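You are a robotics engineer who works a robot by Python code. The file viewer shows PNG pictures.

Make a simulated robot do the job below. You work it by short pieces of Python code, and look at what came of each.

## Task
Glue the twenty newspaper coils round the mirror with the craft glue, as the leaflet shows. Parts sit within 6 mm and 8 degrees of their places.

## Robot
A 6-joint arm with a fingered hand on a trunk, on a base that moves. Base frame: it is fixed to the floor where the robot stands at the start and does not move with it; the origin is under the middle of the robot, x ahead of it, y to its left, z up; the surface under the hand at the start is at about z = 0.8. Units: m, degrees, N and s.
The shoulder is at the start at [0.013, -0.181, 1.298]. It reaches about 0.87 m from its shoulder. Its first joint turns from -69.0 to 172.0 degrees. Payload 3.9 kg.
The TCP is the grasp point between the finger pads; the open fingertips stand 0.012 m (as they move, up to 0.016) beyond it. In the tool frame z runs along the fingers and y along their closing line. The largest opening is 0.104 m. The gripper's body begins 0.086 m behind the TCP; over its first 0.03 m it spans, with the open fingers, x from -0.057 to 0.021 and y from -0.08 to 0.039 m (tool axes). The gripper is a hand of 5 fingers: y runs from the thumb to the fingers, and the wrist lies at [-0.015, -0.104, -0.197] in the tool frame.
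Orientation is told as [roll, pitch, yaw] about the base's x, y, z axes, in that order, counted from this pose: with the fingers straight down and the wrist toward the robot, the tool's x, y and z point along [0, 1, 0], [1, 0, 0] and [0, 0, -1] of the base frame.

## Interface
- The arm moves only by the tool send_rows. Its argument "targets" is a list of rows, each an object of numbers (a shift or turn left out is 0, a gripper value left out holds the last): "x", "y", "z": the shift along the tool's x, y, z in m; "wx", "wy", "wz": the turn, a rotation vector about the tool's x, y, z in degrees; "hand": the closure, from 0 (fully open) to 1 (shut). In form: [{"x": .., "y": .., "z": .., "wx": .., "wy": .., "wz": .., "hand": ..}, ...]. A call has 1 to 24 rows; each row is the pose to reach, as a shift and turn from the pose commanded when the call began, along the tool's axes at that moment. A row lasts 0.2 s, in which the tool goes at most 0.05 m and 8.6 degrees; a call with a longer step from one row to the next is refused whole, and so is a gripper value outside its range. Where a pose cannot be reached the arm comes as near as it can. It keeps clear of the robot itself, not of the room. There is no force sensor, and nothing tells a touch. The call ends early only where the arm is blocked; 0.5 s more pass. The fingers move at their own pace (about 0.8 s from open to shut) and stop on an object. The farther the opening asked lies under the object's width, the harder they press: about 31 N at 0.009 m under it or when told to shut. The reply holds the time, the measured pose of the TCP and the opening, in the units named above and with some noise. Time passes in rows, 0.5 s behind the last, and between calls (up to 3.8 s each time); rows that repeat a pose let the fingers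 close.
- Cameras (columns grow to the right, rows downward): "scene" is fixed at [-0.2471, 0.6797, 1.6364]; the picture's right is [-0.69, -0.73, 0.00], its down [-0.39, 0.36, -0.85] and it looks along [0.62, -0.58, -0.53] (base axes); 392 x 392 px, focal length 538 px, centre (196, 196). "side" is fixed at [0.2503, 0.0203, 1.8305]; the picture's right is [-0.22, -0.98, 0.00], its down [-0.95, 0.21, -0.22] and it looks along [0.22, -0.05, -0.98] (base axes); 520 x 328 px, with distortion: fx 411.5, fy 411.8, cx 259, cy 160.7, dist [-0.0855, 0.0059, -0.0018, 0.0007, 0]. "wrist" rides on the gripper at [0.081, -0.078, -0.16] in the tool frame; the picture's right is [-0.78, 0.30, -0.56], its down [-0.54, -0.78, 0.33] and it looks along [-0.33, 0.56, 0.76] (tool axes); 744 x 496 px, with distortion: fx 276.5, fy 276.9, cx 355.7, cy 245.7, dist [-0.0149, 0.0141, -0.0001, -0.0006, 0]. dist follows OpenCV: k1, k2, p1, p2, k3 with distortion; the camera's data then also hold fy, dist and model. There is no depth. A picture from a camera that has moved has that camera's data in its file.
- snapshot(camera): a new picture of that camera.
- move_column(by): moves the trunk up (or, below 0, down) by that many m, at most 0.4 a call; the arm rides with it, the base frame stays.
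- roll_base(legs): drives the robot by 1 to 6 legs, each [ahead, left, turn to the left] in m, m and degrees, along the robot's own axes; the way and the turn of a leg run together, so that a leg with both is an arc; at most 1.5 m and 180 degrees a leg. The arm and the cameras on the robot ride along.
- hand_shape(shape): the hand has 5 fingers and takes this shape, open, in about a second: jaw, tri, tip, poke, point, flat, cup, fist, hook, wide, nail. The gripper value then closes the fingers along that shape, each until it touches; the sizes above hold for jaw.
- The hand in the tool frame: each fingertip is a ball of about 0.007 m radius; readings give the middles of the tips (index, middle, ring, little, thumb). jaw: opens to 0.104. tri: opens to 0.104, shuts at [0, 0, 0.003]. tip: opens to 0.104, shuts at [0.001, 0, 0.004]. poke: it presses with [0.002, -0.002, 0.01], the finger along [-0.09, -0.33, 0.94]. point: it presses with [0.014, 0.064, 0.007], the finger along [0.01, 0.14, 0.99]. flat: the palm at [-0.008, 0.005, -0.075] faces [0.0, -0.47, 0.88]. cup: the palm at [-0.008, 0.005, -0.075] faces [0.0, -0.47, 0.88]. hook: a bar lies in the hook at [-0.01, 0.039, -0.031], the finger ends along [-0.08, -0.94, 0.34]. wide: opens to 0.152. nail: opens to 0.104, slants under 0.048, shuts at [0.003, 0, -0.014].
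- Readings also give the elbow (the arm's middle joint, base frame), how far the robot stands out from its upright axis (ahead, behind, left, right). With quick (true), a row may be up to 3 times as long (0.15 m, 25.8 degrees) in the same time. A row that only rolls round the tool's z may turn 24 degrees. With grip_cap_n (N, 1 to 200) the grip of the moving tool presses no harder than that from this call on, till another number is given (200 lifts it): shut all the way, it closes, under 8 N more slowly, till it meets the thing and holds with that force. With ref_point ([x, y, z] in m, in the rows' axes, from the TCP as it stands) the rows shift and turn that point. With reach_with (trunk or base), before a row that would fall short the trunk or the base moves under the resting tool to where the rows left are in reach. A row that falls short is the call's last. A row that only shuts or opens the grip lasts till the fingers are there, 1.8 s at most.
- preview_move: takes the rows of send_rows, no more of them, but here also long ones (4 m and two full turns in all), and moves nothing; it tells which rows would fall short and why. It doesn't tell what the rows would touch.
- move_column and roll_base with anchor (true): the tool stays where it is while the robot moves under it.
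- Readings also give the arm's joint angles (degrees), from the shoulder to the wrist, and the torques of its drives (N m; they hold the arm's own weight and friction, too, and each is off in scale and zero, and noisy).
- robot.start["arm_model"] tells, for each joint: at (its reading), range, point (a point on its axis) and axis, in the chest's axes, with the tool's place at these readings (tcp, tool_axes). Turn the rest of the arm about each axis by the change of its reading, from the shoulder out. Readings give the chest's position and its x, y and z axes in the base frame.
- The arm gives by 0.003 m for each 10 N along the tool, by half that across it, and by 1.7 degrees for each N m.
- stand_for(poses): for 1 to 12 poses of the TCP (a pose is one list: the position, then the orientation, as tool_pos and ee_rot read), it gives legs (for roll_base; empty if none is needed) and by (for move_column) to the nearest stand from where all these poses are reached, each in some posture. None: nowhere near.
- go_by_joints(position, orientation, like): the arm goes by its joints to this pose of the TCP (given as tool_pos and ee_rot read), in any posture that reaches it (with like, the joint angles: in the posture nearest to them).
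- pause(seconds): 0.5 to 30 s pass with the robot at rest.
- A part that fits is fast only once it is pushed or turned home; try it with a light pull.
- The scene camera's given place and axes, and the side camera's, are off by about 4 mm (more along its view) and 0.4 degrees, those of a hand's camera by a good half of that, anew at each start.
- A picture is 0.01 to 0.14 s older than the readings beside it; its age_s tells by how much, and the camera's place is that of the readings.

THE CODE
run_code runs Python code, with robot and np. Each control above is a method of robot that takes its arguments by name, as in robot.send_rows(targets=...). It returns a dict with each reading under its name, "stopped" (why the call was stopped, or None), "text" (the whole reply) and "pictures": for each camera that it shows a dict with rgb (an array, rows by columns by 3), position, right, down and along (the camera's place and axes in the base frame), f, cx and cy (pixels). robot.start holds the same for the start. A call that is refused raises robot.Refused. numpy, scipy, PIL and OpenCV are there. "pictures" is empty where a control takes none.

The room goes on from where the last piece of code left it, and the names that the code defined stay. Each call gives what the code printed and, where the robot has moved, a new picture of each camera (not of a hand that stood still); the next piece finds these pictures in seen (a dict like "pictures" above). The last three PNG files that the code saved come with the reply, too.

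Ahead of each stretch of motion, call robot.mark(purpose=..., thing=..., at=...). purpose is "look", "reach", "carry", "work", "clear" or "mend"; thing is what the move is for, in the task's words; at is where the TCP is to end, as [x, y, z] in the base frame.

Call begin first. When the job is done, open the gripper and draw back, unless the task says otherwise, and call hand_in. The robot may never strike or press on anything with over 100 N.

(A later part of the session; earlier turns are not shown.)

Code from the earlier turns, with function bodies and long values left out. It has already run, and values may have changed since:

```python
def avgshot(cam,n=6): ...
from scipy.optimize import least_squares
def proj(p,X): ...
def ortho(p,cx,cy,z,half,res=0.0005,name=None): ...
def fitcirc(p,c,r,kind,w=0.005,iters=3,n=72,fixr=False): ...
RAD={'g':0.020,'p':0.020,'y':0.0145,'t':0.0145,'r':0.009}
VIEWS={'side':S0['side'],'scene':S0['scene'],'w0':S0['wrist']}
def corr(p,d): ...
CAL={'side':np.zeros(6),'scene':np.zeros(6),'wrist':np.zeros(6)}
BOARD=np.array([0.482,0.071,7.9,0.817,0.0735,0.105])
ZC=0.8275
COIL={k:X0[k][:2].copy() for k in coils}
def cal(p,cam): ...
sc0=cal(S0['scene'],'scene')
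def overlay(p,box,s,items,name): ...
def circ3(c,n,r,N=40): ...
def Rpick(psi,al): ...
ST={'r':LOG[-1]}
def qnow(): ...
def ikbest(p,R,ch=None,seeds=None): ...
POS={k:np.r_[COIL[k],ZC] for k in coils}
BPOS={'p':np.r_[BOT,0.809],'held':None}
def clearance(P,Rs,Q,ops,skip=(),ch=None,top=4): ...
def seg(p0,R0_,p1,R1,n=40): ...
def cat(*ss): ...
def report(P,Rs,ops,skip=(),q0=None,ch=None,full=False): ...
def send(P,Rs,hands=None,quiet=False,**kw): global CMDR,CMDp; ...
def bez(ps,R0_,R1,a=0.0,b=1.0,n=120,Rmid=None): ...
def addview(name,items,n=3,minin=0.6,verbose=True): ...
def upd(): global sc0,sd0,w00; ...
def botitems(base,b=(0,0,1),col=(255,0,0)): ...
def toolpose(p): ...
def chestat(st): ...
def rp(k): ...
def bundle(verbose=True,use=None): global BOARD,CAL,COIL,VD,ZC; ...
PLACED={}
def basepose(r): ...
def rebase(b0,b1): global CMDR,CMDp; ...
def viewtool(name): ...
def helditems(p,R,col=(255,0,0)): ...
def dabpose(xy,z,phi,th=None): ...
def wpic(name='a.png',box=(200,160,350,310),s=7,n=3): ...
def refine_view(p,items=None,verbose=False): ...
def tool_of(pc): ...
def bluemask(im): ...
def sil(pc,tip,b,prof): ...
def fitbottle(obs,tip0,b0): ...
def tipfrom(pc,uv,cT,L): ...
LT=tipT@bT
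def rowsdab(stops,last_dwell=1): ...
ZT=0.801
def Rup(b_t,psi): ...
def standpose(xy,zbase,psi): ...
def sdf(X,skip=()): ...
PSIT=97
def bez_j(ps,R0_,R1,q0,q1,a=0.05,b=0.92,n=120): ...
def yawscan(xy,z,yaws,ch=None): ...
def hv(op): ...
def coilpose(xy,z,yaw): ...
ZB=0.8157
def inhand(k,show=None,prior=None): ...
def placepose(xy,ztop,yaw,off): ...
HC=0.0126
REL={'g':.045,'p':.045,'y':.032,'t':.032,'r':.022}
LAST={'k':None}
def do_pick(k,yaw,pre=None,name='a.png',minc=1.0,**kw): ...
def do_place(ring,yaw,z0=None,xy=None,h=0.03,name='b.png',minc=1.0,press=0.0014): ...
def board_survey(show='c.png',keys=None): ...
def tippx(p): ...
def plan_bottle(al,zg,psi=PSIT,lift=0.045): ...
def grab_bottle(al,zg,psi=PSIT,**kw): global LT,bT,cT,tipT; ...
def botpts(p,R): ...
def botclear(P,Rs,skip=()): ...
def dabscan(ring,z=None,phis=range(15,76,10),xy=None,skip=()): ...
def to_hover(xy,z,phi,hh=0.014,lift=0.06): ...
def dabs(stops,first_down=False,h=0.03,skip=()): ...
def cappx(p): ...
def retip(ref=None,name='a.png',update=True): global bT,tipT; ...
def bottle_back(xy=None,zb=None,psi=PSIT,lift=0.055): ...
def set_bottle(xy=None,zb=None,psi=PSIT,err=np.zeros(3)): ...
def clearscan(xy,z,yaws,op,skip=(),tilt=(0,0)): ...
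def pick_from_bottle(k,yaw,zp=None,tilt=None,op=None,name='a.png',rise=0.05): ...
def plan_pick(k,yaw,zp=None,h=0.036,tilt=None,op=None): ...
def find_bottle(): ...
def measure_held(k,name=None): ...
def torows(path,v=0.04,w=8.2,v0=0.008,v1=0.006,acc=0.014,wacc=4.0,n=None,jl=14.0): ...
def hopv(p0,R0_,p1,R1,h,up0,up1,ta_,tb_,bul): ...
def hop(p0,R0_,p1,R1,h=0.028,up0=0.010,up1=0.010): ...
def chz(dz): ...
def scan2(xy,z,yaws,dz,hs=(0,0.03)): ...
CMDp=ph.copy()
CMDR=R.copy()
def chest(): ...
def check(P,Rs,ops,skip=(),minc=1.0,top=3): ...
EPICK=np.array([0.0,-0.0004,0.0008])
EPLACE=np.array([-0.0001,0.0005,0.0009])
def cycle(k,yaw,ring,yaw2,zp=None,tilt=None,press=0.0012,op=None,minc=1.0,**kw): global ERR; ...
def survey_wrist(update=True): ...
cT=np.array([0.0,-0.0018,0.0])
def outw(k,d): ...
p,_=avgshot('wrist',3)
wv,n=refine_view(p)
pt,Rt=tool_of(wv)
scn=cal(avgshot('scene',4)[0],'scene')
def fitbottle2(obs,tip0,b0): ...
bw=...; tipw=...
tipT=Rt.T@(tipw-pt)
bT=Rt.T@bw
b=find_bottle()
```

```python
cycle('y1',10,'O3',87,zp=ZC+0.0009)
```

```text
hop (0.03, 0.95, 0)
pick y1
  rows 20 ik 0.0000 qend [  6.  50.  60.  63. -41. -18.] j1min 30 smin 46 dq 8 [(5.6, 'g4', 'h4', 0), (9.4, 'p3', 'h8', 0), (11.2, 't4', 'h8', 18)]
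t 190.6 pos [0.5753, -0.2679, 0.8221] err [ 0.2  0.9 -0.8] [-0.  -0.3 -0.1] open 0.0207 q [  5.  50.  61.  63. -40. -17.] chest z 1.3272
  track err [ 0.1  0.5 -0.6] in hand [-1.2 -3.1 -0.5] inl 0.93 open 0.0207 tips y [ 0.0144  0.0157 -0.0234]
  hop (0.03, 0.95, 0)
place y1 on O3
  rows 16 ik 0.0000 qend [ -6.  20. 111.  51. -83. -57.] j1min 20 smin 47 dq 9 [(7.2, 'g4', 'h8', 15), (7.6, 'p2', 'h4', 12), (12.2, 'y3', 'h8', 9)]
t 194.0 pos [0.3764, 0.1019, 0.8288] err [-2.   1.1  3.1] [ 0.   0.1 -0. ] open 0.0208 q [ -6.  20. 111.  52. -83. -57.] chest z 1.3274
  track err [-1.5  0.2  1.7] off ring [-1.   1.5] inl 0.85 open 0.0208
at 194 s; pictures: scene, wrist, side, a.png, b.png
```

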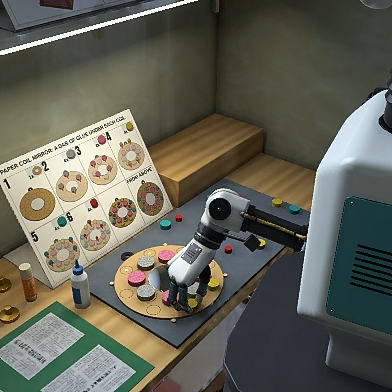

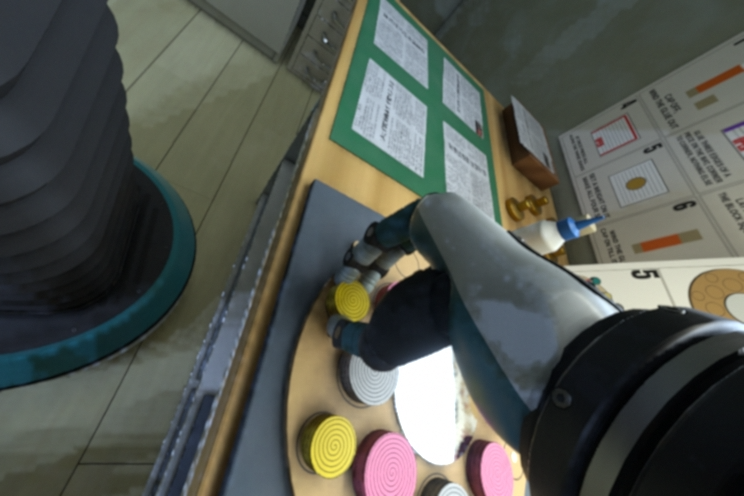

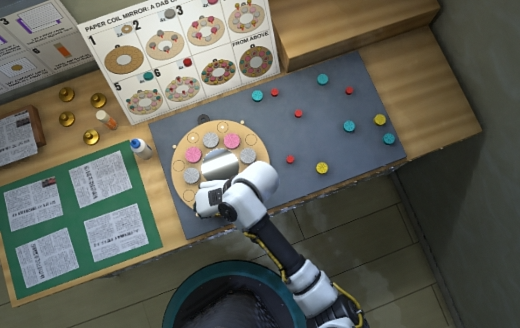

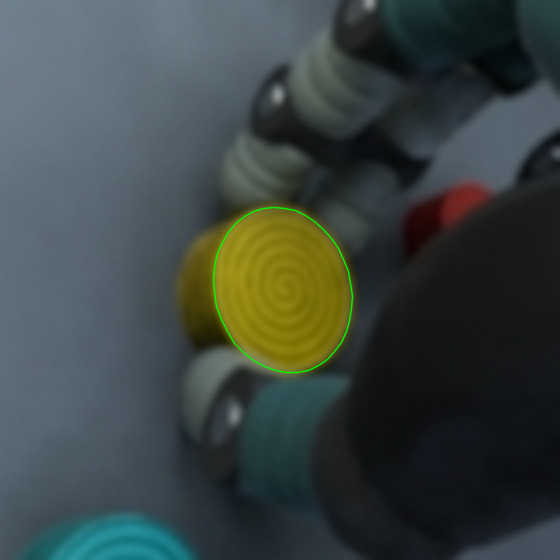

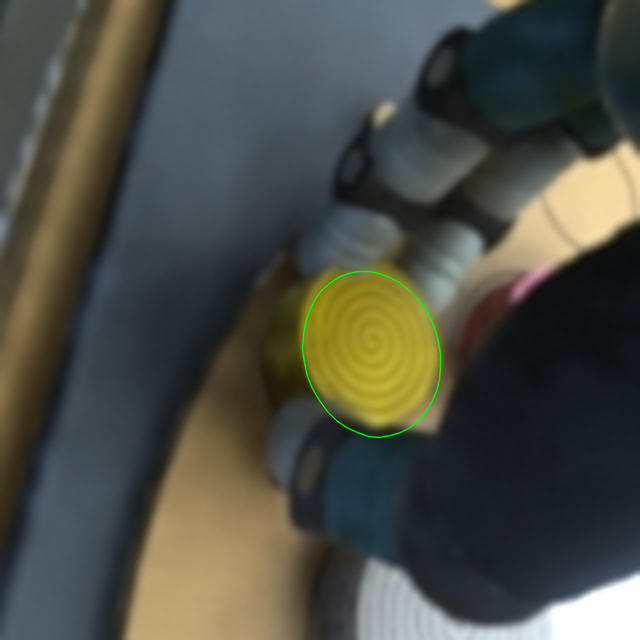

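```python
EPICK=np.array([0.0,-0.0002,0.0003]); ERR=EPICK
REL0=dict(g=.045,p=.046,y=.032,t=.032,r=.023)
def setrel():
    F=np.array(ST['r']['fingertips']); k=LAST['k'][0]; REL[k]=max(REL0[k],2*(abs(F[4,1])+0.0028)-0.0143); print('  release at %.4f'%REL[k])
def cycle(k,yaw,ring,yaw2,zp=None,tilt=None,press=0.0012,op=None,minc=1.0,**kw):
    global ERR
    setrel(); ERR=EPICK; do_pick(k,yaw,zp=zp,tilt=tilt,op=op,minc=minc)
    assert abs(LAST['off'][1])<0.0035 and -0.001<LAST['off'][2]<0.0028
    setrel(); ERR=EPLACE; do_place(ring,yaw2,press=press,minc=minc,**kw); ERR=EPICK
cycle('y2',-35,'O7',63,zp=ZC+0.0009)
```

```text
release at 0.0343
  hop (0.03, 0.95, 0.04)
pick y2
  rows 21 ik 0.0000 qend [-11.  53.  67.  26. -40.  57.] j1min 20 smin 47 dq 11 [(6.7, 'g4', 'h8', 0), (8.4, 'p2', 'h4', 2), (13.8, 'y3', 'h8', 3)]
t 200.5 pos [0.5157, -0.3581, 0.8228] err [-0.8 -1.3 -0.6] [ 0.2 -0.3  0.3] open 0.0179 q [-12.  54.  68.  26. -39.  58.] chest z 1.3269
  track err [-0.9 -1.1 -0.6] in hand [-0.2 -1.1 -0. ] inl 0.94 open 0.0179 tips y [ 0.0144  0.0173 -0.0194]
  release at 0.0320
  hop (0.03, 0.95, 0)
place y2 on O7
  rows 18 ik 0.0000 qend [ 24.  23.  69.  51. -71. -54.] j1min 23 smin 54 dq 12 [(6.2, 'p4', 'h8', 17), (7.3, 'g3', 'h0', 14), (17.5, 't4', 'h8', 3)]
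t 204.3 pos [0.5842, 0.047, 0.8276] err [-0.1  0.3  1.4] [ 0.1 -0.   0.1] open 0.0181 q [ 24.  24.  69.  51. -71. -54.] chest z 1.3278
  track err [ 0.8 -0.   2.4] off ring [ 1.2 -0.1] inl 0.85 open 0.0181
at 204 s; pictures: scene, wrist, side, a.png, b.png
```

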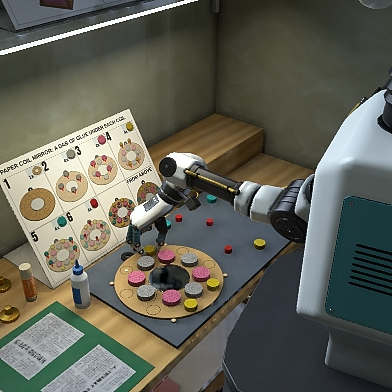

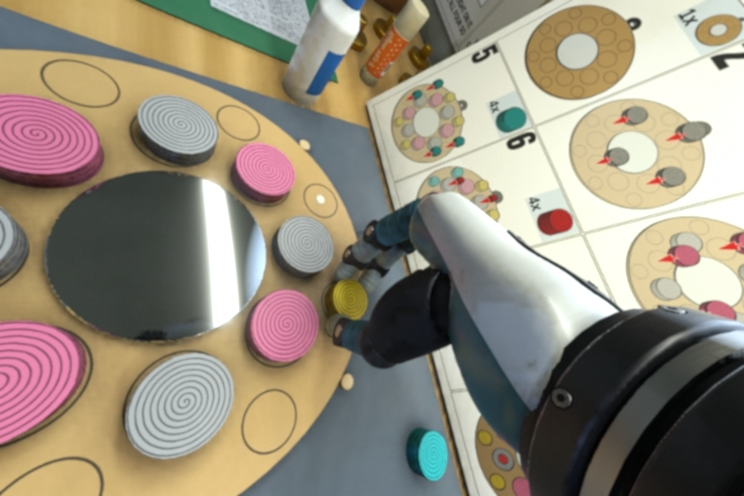

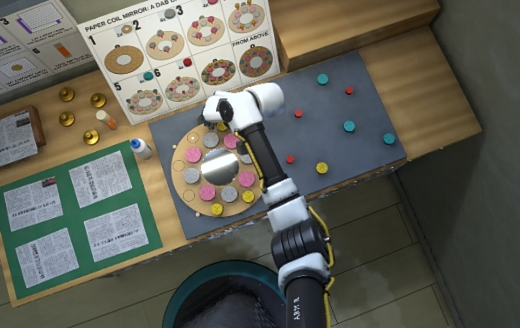

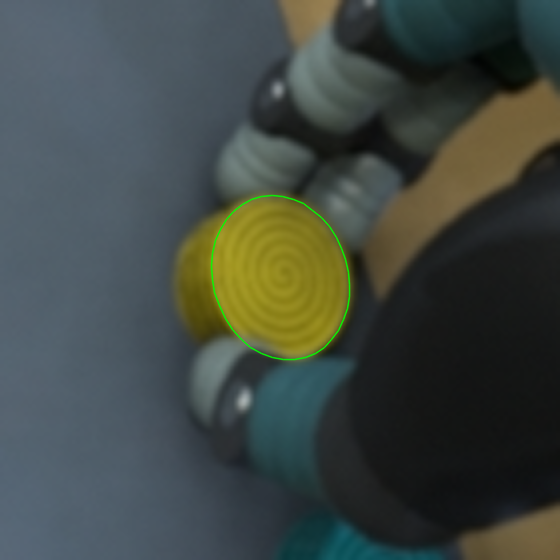

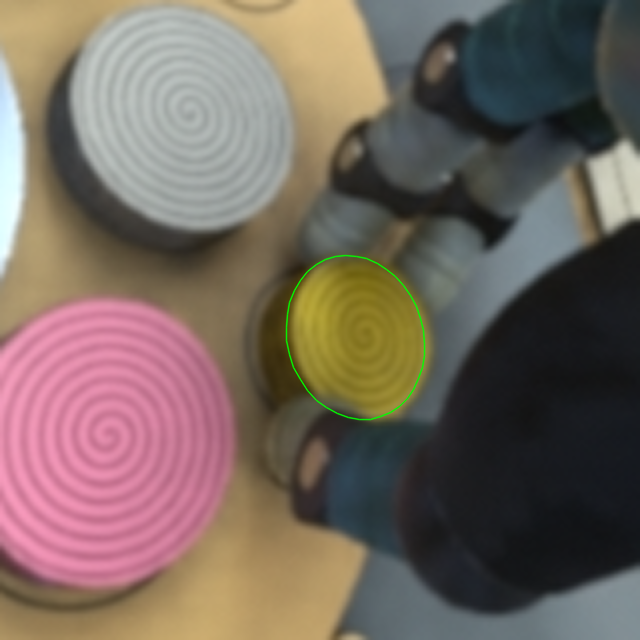

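```python
print(survey_wrist()); print(clearscan(rp('O0'),.829,range(24,38,2),.032))
cycle('y4',-42,'O0',31,zp=ZC+0.0011)
```

```text
refine n 5 [-0.31 -0.82  0.12  0.03  0.   -0.09] res 0.3
{'g3': ('I0', [-0.9, -0.7], 0.94), 'g2': ('I6', [1.1, -1.4], 0.86), 'g1': ('I2', [2.6, 1.1], 0.79), 'p4': ('I7', [-0.6, 2.1], 0.99), 'p1': ('I1', [0.2, 1.4], 0.81), 'y2': ('O7', [1.3, -0.3], 0.86)}
 24:3 26:4 28:4 30:5 32:5 34:4 36:4
  release at 0.0320
  hop (0.03, 0.95, 0)
pick y4
  rows 18 ik 0.0000 qend [-25.  39. 104.  -2. -68.  85.] j1min 24 smin 65 dq 12 [(6.5, 'p4', 'h8', 0), (7.6, 'g3', 'h0', 0), (24.5, 'g2', 'h8', 5)]
t 211.1 pos [0.4258, -0.1767, 0.8234] err [ 0.7  0.6 -0.2] [ 0.1  0.2 -0.1] open 0.0223 q [-25.  39. 104.  -2. -69.  84.] chest z 1.3277
  track err [-0.  -0.3 -0.6] in hand [ 1.1 -0.8  0.2] inl 0.89 open 0.0223 tips y [ 0.0183  0.0169 -0.0207]
  release at 0.0327
  hop (0.03, 0.95, 0)
place y4 on O0
  rows 15 ik 0.0000 qend [ 18.   8.  80.  15. -61. -13.] j1min 8 smin 67 dq 12 [(3.9, 'g3', 'h8', 13), (6.3, 'p1', 'h8', 13), (13.9, 'p4', 'h0', 7)]
t 214.4 pos [0.5766, 0.126, 0.8287] err [2.6 1.  2.3] [ 0.2 -0.3  0.1] open 0.0221 q [ 18.   8.  80.  15. -61. -13.] chest z 1.3271
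  track err [2.5 0.5 1.6] off ring [2.5 0.2] inl 0.92 open 0.0221
at 214 s; pictures: scene, wrist, side, a.png, b.png
```

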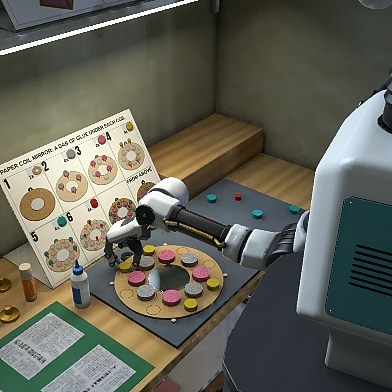

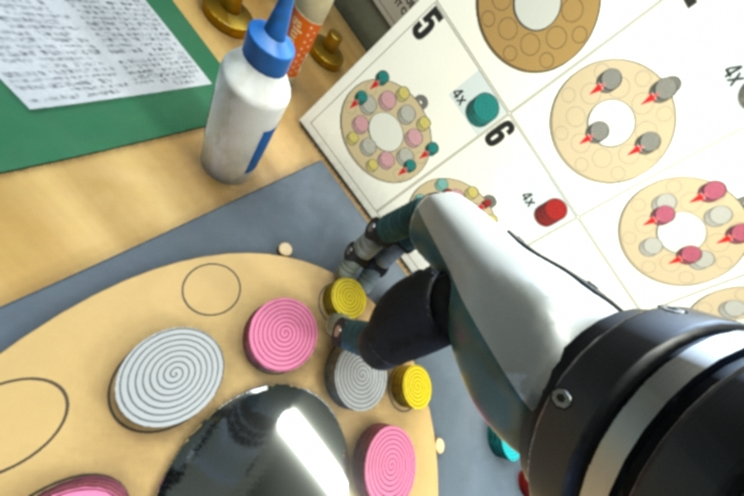

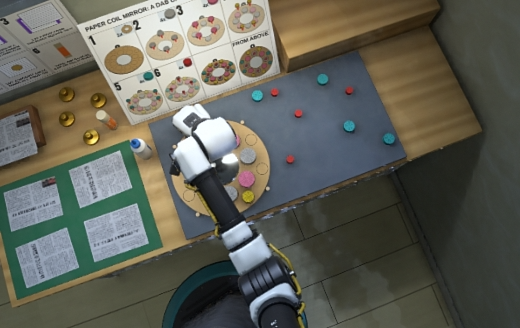

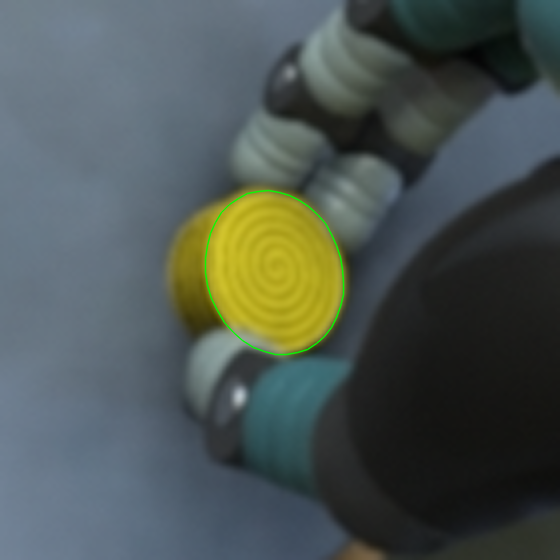

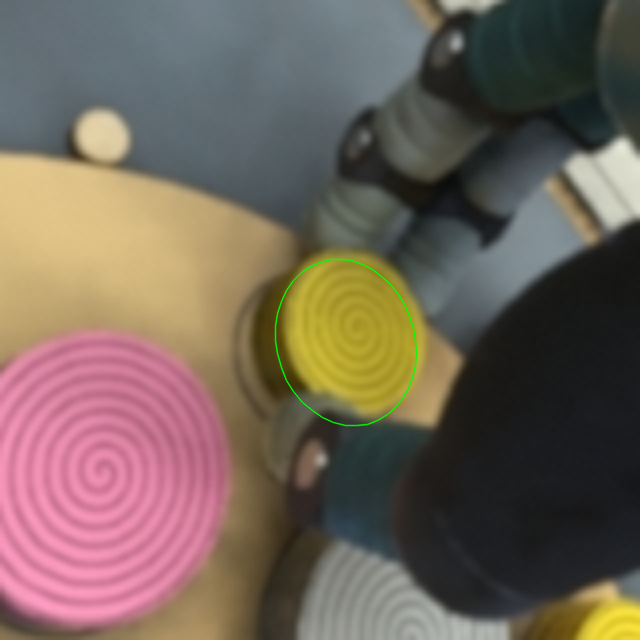

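```python
p,_=avgshot('wrist',4); wv,n=refine_view(p,verbose=True)
def labelitems(base,az,hw,h0=0.016,h1=0.056):
    t=np.radians(np.linspace(az-hw,az+hw,12)); A=np.c_[np.cos(t),np.sin(t),0*t]*.0183
    return [(np.r_[base+A+[0,0,h0],base+A[::-1]+[0,0,h1]],(0,255,0))]
overlay(wv,(185,0,315,200),5,botitems(BPOS['p'])+labelitems(BPOS['p'],-75,35)+labelitems(BPOS['p'],105,35),'a.png')
b0=np.array([0.6527,-0.3297,0.810]); w1=corr(VIEWS['w1'],CAL['wrist']+VD['w1'])
overlay(w1,(250,250,390,370),6,botitems(b0)+labelitems(b0,-82,35),'b.png')
overlay(sc0,(215,140,255,200),14,botitems(b0)+labelitems(b0,98,35),'c.png');
```

```text
refine n 7 [-0.42  0.42  1.12 -0.02 -0.01  0.1 ] res 1.64
at 214 s; pictures: a.png, b.png, c.png
```

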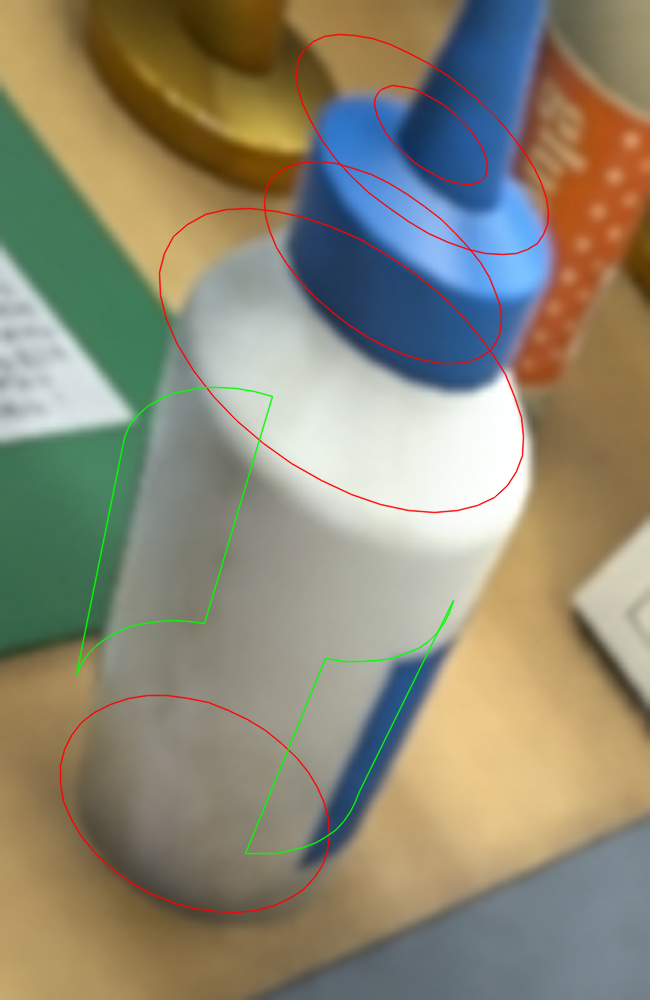

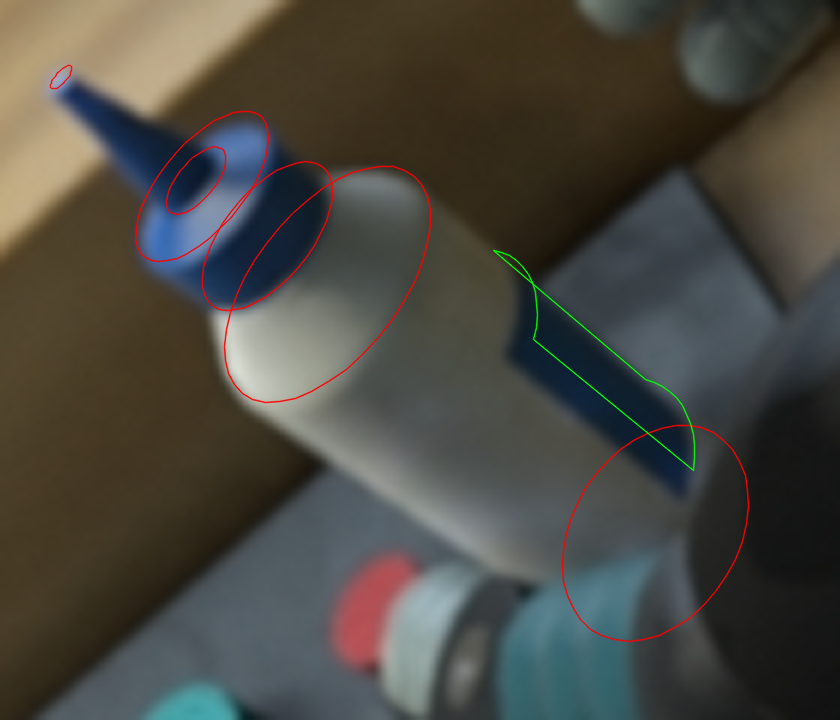

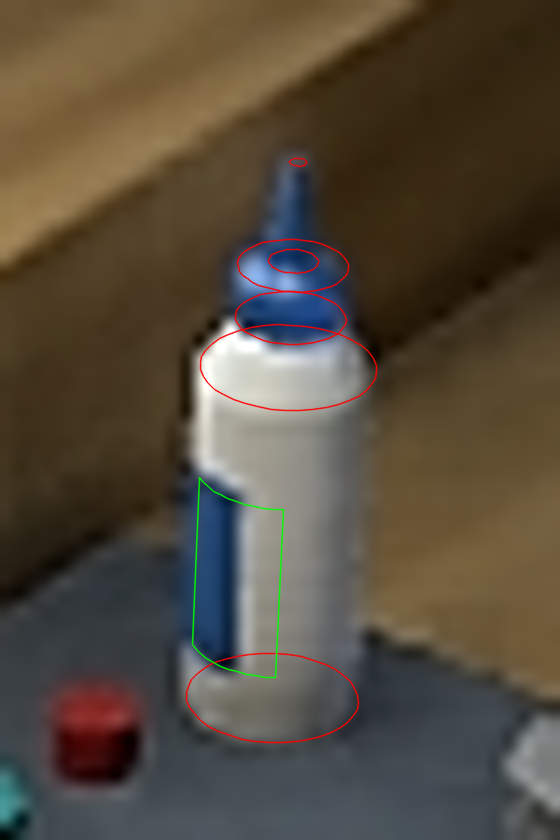

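```python
BPOS['p']=np.r_[0.5627,0.2547,ZT]; setrel()
for al,zg in ((19,.861),(20,.862),(21,.863),(18,.864)):
    R=Rpick(PSIT,al); pg=np.r_[BPOS['p'][:2],zg]-R[:,2]*0.0025; q,m=ikbest(pg,R,seeds=[[20,20,70,80,-48,0]]); print(al,zg,clearance([pg],[R],q[None],.066,skip=('bottle',)))
```

```text
release at 0.0327
19 0.861 [(10.8, 'y4', 'h14', 0), (13.6, 'p1', 'h15', 0), (15.2, 'table', 'h26', 0), (20.4, 'board', 'h14', 0)]
20 0.862 [(13.3, 'y4', 'h14', 0), (16.6, 'p1', 'h15', 0), (17.4, 'table', 'h26', 0), (23.1, 'board', 'h14', 0)]
21 0.863 [(15.8, 'y4', 'h14', 0), (19.5, 'table', 'h26', 0), (19.7, 'p1', 'h15', 0), (25.9, 'board', 'h14', 0)]
18 0.864 [(11.9, 'y4', 'h14', 0), (14.5, 'p1', 'h15', 0), (17.0, 'table', 'h26', 0), (21.6, 'board', 'h14', 0)]
at 214 s; pictures: none, as the robot has not moved
```

```python
def plan_bottle(al,zg,psi=PSIT,lift=0.045):
    R=Rpick(psi,al); pg=np.r_[BPOS['p'][:2],zg]-R[:,2]*0.0022-np.array([0.0003,0.0003,0])
    q1,m=ikbest(pg,R,seeds=[[20,20,70,80,-48,0]]); zh=R[:,2]*[1,1,0]; zh/=np.linalg.norm(zh)
    p0=CMDp+[0,0,0.015]; p1=pg-zh*0.022+[0,0,0.012]
    mid=bez_j([p0,p0+[0,0,lift],p1-zh*0.05+[0,0,0.035],p1],CMDR,R,qnow(),q1,0.03,0.97)
    a,b=torows(cat(seg(CMDp,CMDR,p0,CMDR,10),mid,seg(p1,R,pg,R,10)),v=0.04,v0=0.008,v1=0.004,acc=0.010,w=8.5,wacc=8)
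    rel_=REL[LAST['k'][0]]
    P=np.r_[[CMDp],a,[pg]*2]; Rs=np.r_[[CMDR],b,[R]*2]; ops=np.array([rel_]*4+[0.066]*(len(a)-3)+[0.04]*2); H=[hv(x) for x in ops[:-2]]+[1.0]*2
    return P,Rs,ops,H
grab_bottle(18,0.861)
TH=42
for k in ('O1','O6','O5','O2'): dabscan(k,phis=range(15,81,8))
```

```text
rows 4 ik 0.0000 qend [ 17.  14.  86.  30. -66.  -8.] j1min 8 smin 95 dq 10 [(3.9, 'g3', 'h8', 0), (6.3, 'p1', 'h8', 0), (50.0, 'y2', 'h27', 0)]
  rows 11 ik 0.0000 qend [ 18.  13.  66.  88. -43.  -4.] j1min 13 smin 44 dq 15 [(9.2, 'y4', 'h14', 10), (11.4, 'p1', 'h15', 10), (13.7, 'bottle', 'h4', 10), (14.0, 'table', 'h26', 10)]
t 221.1 pos [0.5629, 0.2536, 0.8625] err [0.2 1.3 0.8] [-0.1  0.4 -0.1] open 0.0283 q [ 18.  13.  66.  87. -43.  -3.] chest z 1.3284
[[0.0089, 0.0193, 0.0032], [-0.0083, 0.0196, 0.0031]] [0.0001, -0.0253, 0.0035]
  track err [0.4 0.8 0.4] 1
  tip px [282.8346 242.1752] tipT [ 0.0611 -0.0036 -0.0215] b world [-0.0225 -0.0455  0.9987] L 0.06493299634818672
O1  | 15: s-33 b17 h24 | 23: s-30 b19 h20 | 31: s-20 b22 h12 | 39: s-7 b24 h11 | 47: s7 b25 h12 | 55: s21 b26 h11 | 63: s34 b27 h12 | 71: s25 b26 h11 | 79: s6 b26 h11
O6  | 15: s42 b16 h14 | 23: s50 b14 h12 | 31: s45 b12 h12 | 39: s39 b10 h12 | 47: s37 b8 h12 | 55: s19 b7 h12 | 63: s-99 b6 h11 | 71: s-99 b5 h11 | 79: s-99 b5 h11
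O5  | 15: s30 b4 h11 | 23: s48 b4 h11 | 31: s45 b3 h11 | 39: s34 b3 h11 | 47: s25 b3 h11 | 55: s10 b4 h11 | 63: s-99 b5 h11 | 71: s-99 b6 h12 | 79: s-99 b7 h12
O2  | 15: s-54 b8 h12 | 23: s-50 b9 h14 | 31: s-37 b11 h16 | 39: s-22 b13 h19 | 47: s-5 b16 h22 | 55: s12 b18 h24 | 63: s28 b20 h24 | 71: s31 b23 h18 | 79: s15 b25 h12
at 221 s; pictures: scene, wrist, side, a.png
```

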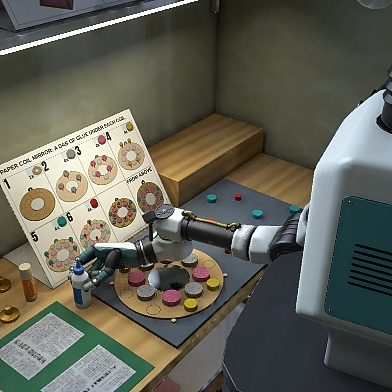

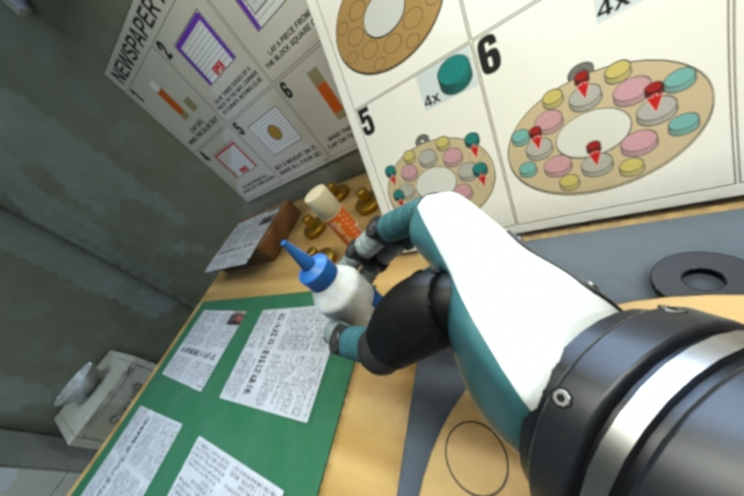

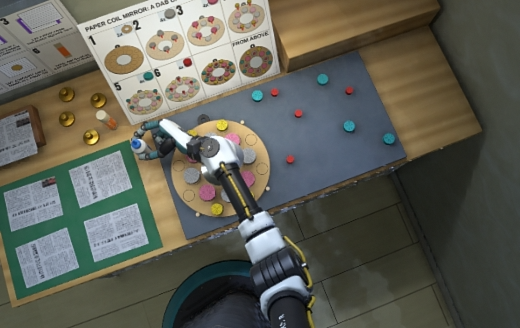

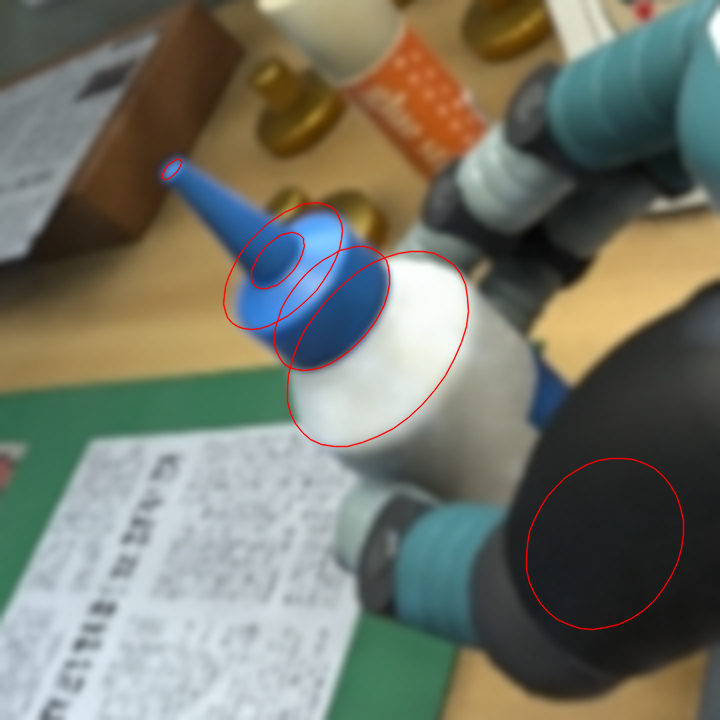

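```python
HB=0.1252; LT-=0.0008; cT=np.array([0.0002,-0.0022,0.001]); tipT,bT=tipfrom(cal(avgshot('wrist',1)[0],'wrist'),np.array([282.8,242.2]),cT,LT); BPOS['held']=(tipT,bT); print(tipT,CMDR@bT)
TH=41; DC0=np.array([1.2,1.0])
pt,Rt=to_hover(rp('O1'),ZB,63)
for TH in (43,44.5):
    print(TH)
    for k,ph_ in (('O1',(60,63,66)),('O6',(23,27,31)),('O5',(21,25,29)),('O2',(64,68,72))): dabscan(k,phis=ph_)
```

```text
[ 0.0609 -0.0028 -0.0198] [-0.0069 -0.0174  0.9998]
  rows 24 ik 0.0000 qend [   1.    8.  100.   55.  -53. -154.] j1min 8 smin 46 dq 9 [(20.4, 'y4', 'h14', 0), (23.7, 'p1', 'h15', 0), (27.2, 'g4', 'cam', 23)]
  bottle clear (np.float64(27.9), 'p1')
t 226.4 pos [0.5242, 0.213, 0.8792] err [-0.7  0.2  1.6] [-0.   0.1  0.2] open 0.0283 q [   0.    9.  100.   56.  -54. -154.] chest z 1.327
  n 6 track err [-1.6 -0.9  0.8] tip px [286.  242.8] cap res [1.3 0.9] 1049 GOOD tip shift [-1.2 -1.  -3.2] tip rel [-3.9 -2.4 17. ] tilt 43.9
43
O1  | 60: s29 b26 h10 | 63: s34 b27 h11 | 66: s33 b27 h10
O6  | 23: s50 b14 h10 | 27: s48 b13 h9 | 31: s45 b12 h9
O5  | 21: s45 b3 h9 | 25: s49 b3 h9 | 29: s47 b3 h10
O2  | 64: s30 b20 h23 | 68: s33 b22 h20 | 72: s25 b23 h14
44.5
O1  | 60: s27 b27 h14 | 63: s32 b27 h15 | 66: s36 b27 h14
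O6  | 23: s53 b14 h9 | 27: s52 b12 h8 | 31: s49 b12 h8
O5  | 21: s52 b3 h8 | 25: s54 b3 h8 | 29: s51 b3 h9
O2  | 64: s27 b20 h22 | 68: s35 b22 h22 | 72: s29 b23 h18
at 226 s; pictures: scene, wrist, side, a.png
```

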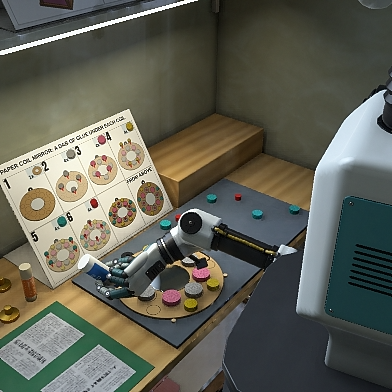

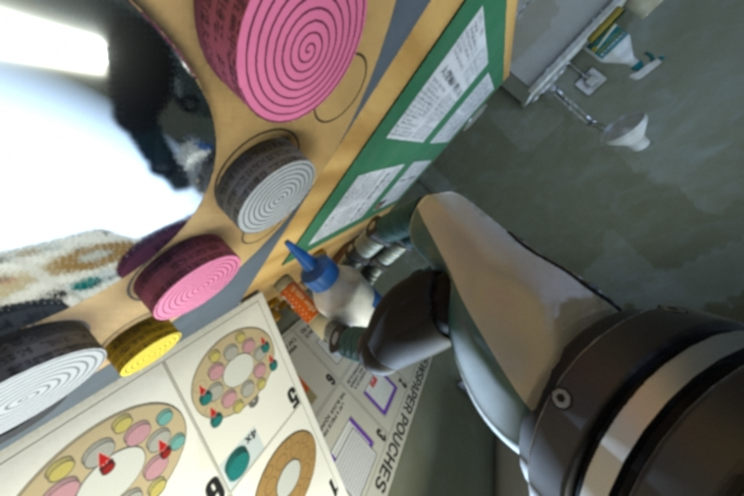

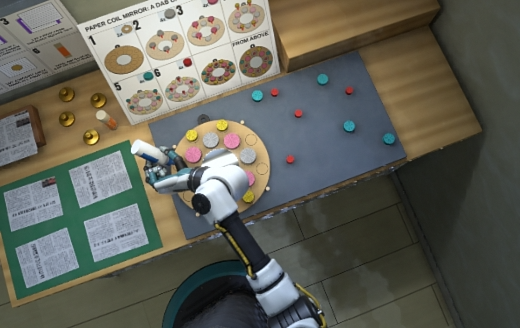

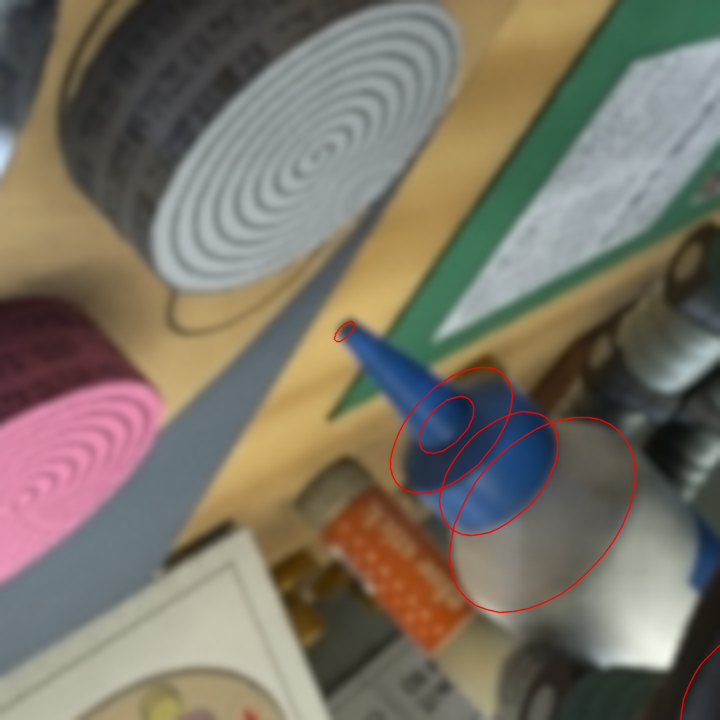

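```python
TH=43.5; DOFF=np.array([0.0008,0.0005,0.0])
dabs([(rp('O1'),ZB,63),(rp('O6'),ZB,27)],first_down=True,h=0.032); retip(np.r_[rp('O6'),ZB],None,False); p=wpic('a.png',box=(240,190,350,300),s=5)
ortho(cal(avgshot('side',4)[0],'side'),*BOARD[:2],ZB,0.14,0.0004,'c.png');
```

```text
rows 16 ik 0.0000 qend [  -8.   21.   96.   30.  -23. -112.] j1min 8 smin 50 dq 8 [(8.7, 'p4', 'h1', 14), (11.9, 'y2', 'h1', 15), (12.1, 'g4', 'cam', 1)]
  bottle clear (np.float64(12.3), 'p4')
t 229.8 pos [0.5741, 0.0047, 0.8639] err [-0.8  0.9 -0.2] [ 0.2  0.  -0. ] open 0.0282 q [  -9.   21.   96.   29.  -22. -112.] chest z 1.3269
  n 4 track err [-0.9  0.8 -0.3] tip px [288.  241.8] cap res [1.2 2.6] 982 GOOD tip shift [-0.5  0.5 -1.2] tip rel [-1.   2.3  2.5] tilt 44.0
at 230 s; pictures: scene, wrist, side, a.png, c.png
```

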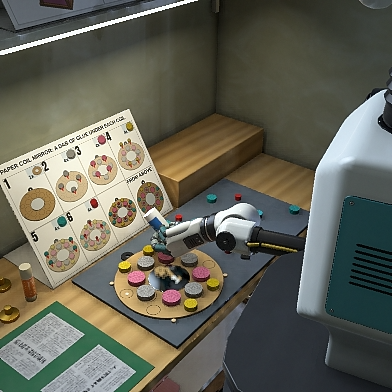

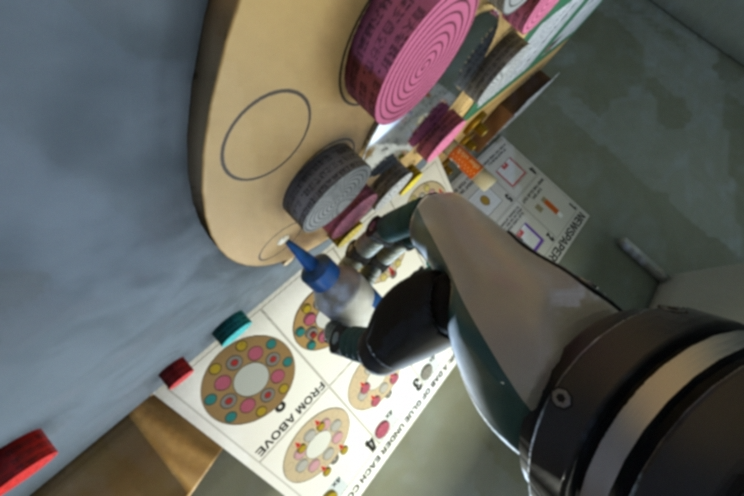

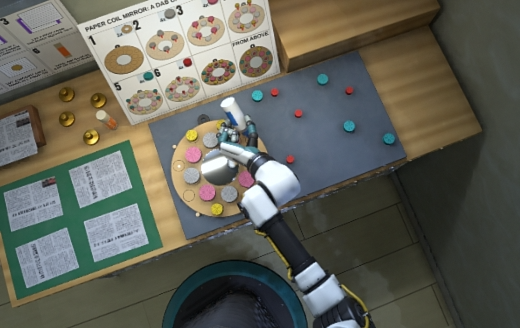

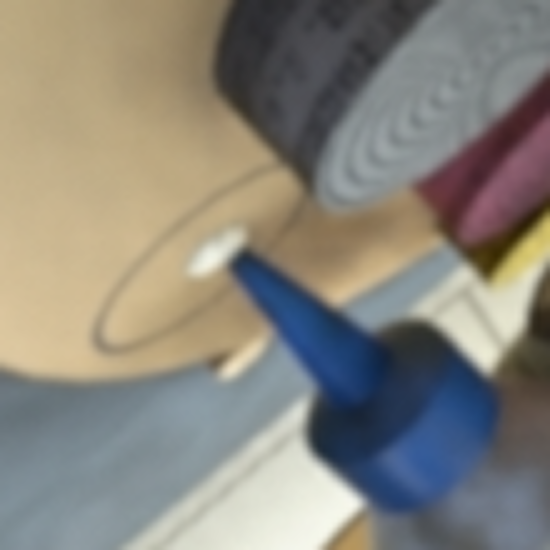

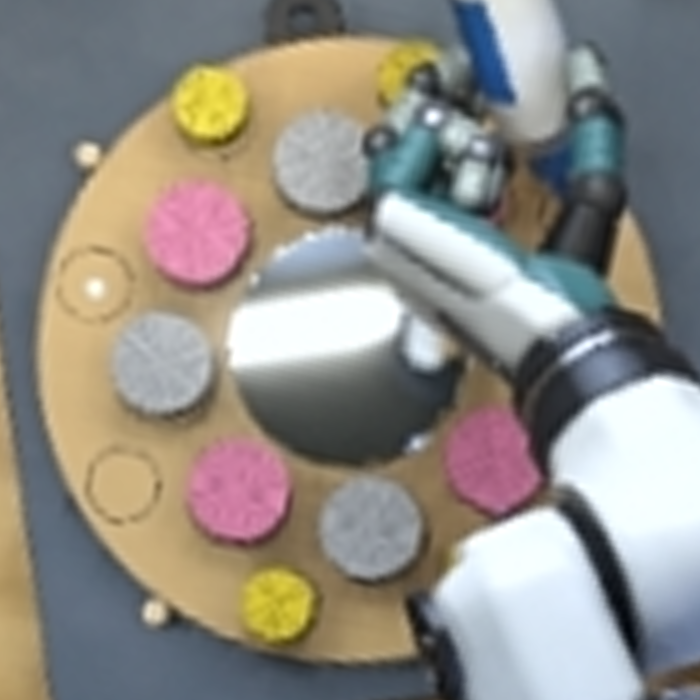

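```python
s=cal(avgshot('side',8)[0],'side'); sc_=cal(avgshot('scene',8)[0],'scene')
for k in ('y4','y1','p1','p2','g1','g4'):
    c=np.r_[rp(PLACED[k]),ZB+HC]; out=[]
    for cam in (s,sc_):
        f=fitcirc(cam,POS[k],RAD[k[0]],'top' if k[0]!='g' else 'edge',w=0.004,fixr=True); g=fitcirc(cam,POS[k],RAD[k[0]],'edge',w=0.004,fixr=True)
        out.append([(((x['c']-c)[:2]*1e3).round(1).tolist(),round(x['inl'],2)) for x in (f,g) if x])
    print(k,PLACED[k],out)
for k in ('O1','O2'):
    f=fitcirc(s,np.r_[rp(k),BOARD[3]],.0144,'ring',w=.004); print(k,((f['c'][:2]-rp(k))*1e3).round(1))
c=np.r_[rp('O0'),ZB+HC]; it=[(circ3(c,[0,0,1],.014),(0,255,0)),(circ3(c-[0,0,HC],[0,0,1],.0144),(255,0,0))]
overlay(s,(175,120,215,160),18,it,'a.png'); overlay(sc_,(108,248,148,288),18,it,'b.png');
```

```text
y4 O0 [[([4.6, 1.0], 0.93), ([4.6, 1.0], 0.92)], [([5.1, 0.4], 0.72), ([5.1, 0.4], 0.69)]]
y1 O3 [[([-0.9, 2.4], 0.57), ([-0.9, 2.4], 0.57)], [([-0.4, 2.1], 0.78), ([-0.4, 2.1], 0.78)]]
p1 I1 [[([-0.0, 1.5], 0.71), ([-0.0, 1.5], 0.81)], [([0.2, 0.9], 0.64), ([0.2, 0.8], 0.62)]]
p2 I3 [[([1.6, -0.8], 0.68), ([1.6, -0.7], 0.69)], [([1.3, -1.2], 0.82), ([1.3, -1.2], 0.83)]]
g1 I2 [[([3.0, 1.4], 0.6), ([3.0, 1.4], 0.6)], [([3.6, 0.4], 0.64), ([3.6, 0.4], 0.64)]]
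g4 I4 [[([0.1, 2.2], 0.85), ([0.1, 2.2], 0.85)], [([0.7, 1.4], 0.79), ([0.7, 1.4], 0.79)]]
O1 [0.1 0.1]
O2 [-0.1  0.2]
at 230 s; pictures: a.png, b.png
```

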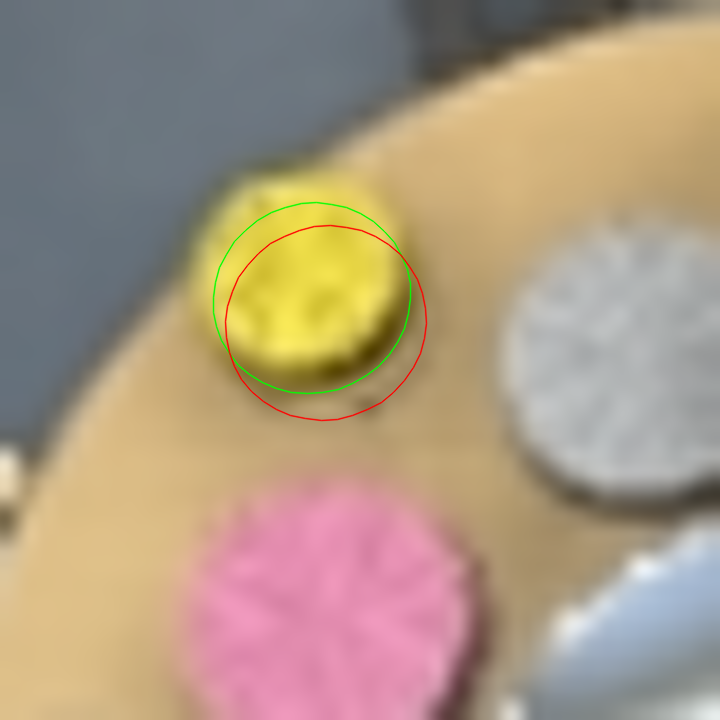

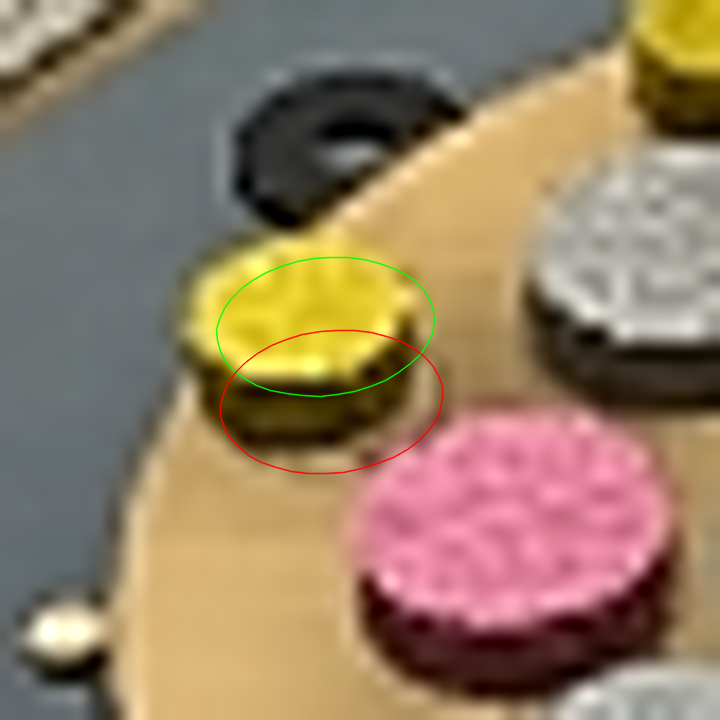

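```python
POS['y4'][:2]=rp('O0')+[0.0045,0.0008]; POS['y1'][:2]=rp('O3')+[-0.0009,0.0022]; POS['p2'][:2]=rp('I3')+[0.0012,-0.0009]
DOFF=np.array([0.0008,0.0,0.0002])
dabs([(outw('O5',.002),ZB,25),(rp('O2'),ZB,67)],h=0.032); retip(np.r_[rp('O2'),ZB],None,False); p=wpic('a.png',box=(240,190,350,300),s=5)
ortho(cal(avgshot('side',4)[0],'side'),*BOARD[:2],ZB,0.14,0.0004,'c.png');
```

```text
rows 21 ik 0.0000 qend [ -12.    9.  110.   59.  -53. -160.] j1min 9 smin 51 dq 11 [(8.7, 'g2', 'h1', 6), (11.3, 'p3', 'h3', 6), (18.8, 'p4', 'h1', 0)]
  bottle clear (np.float64(4.1), 'g2')
t 235.1 pos [0.4441, 0.2036, 0.8644] err [ 0.2 -0.7  0.1] [ 0.1 -0.3 -0.1] open 0.0273 q [ -12.    9.  110.   59.  -53. -160.] chest z 1.3287
  n 3 track err [ 0.1 -1.1 -0.4] tip px [288.9 243.2] cap res [1.8 1.7] 1009 GOOD tip shift [-1.1 -0.7 -2.5] tip rel [-1.1 -2.2  4. ] tilt 45.7
at 235 s; pictures: scene, wrist, side, a.png, c.png
```

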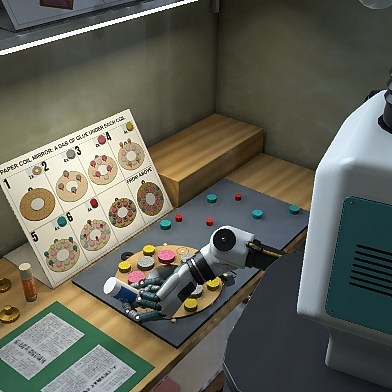

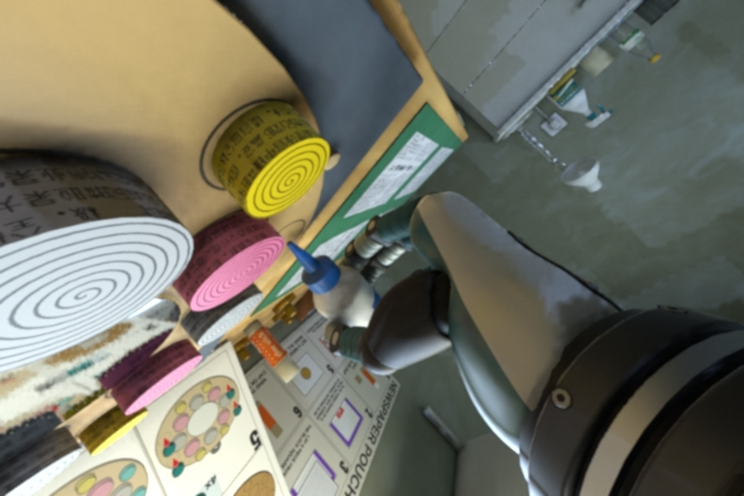

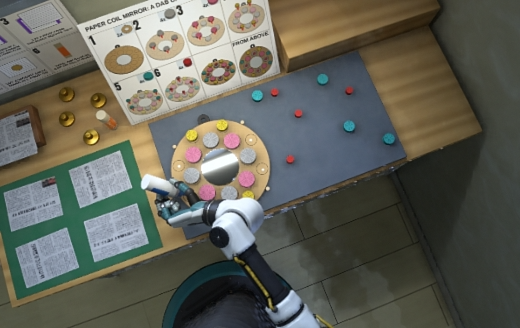

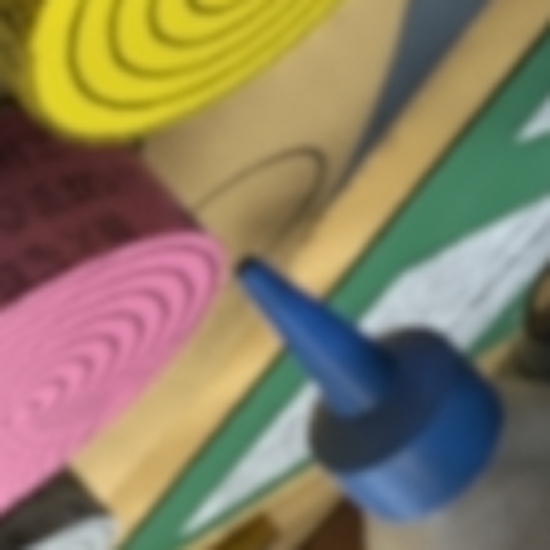

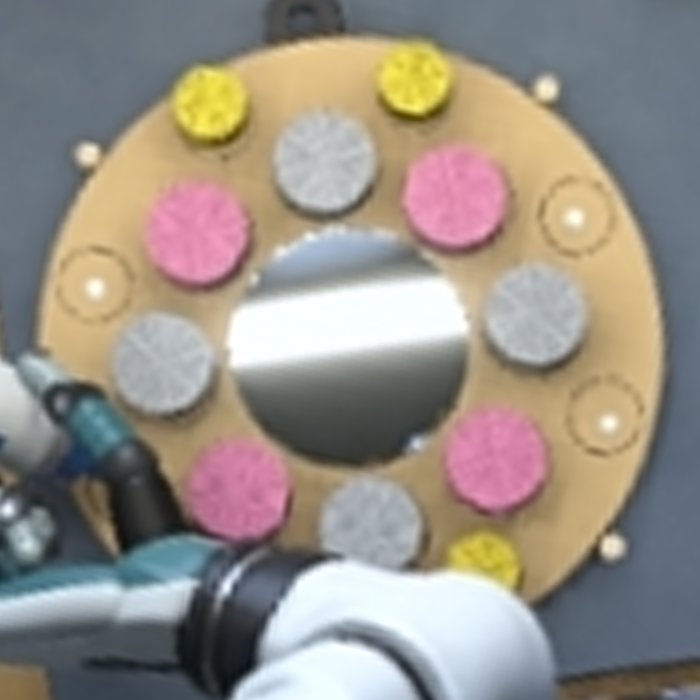

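```python
pt,Rt=retip(np.r_[rp('O2'),ZB],None,True); TH=43.5; DOFF=-(pt-CMDp)+[0,0,-0.0004]
dabs([(rp('O2'),ZB,67)],first_down=True); retip(np.r_[rp('O2'),ZB],None,False); p=wpic('a.png',box=(240,190,350,300),s=5)
```

```text
n 5 track err [-0.2 -0.2 -0.3] tip px [288.9 243.2] cap res [1.8 1.7] 1010 GOOD tip shift [-1.1 -0.7 -2.5] tip rel [-1.2 -1.2  3.9] tilt 45.6
  rows 2 ik 0.0000 qend [ -12.   10.  109.   64.  -51. -164.] j1min 10 smin 65 dq 5 [(15.2, 'y3', 'cam', 1), (18.3, 'board', 'cam', 1), (30.3, 'g1', 'b0', 1)]
  bottle clear (np.float64(21.3), 'g1')
t 235.6 pos [0.4448, 0.2066, 0.8647] err [1.5 2.2 0.7] [ 0.   0.1 -0.3] open 0.0273 q [ -12.   10.  109.   63.  -51. -163.] chest z 1.3287
  n 3 track err [ 0.5 -0.1  1. ] tip px [290.8 244. ] cap res [0.9 1.4] 990 GOOD tip shift [-0.8 -0.7 -1.7] tip rel [-0.7 -0.8  4.6] tilt 45.1
at 236 s; pictures: scene, wrist, side, a.png
```

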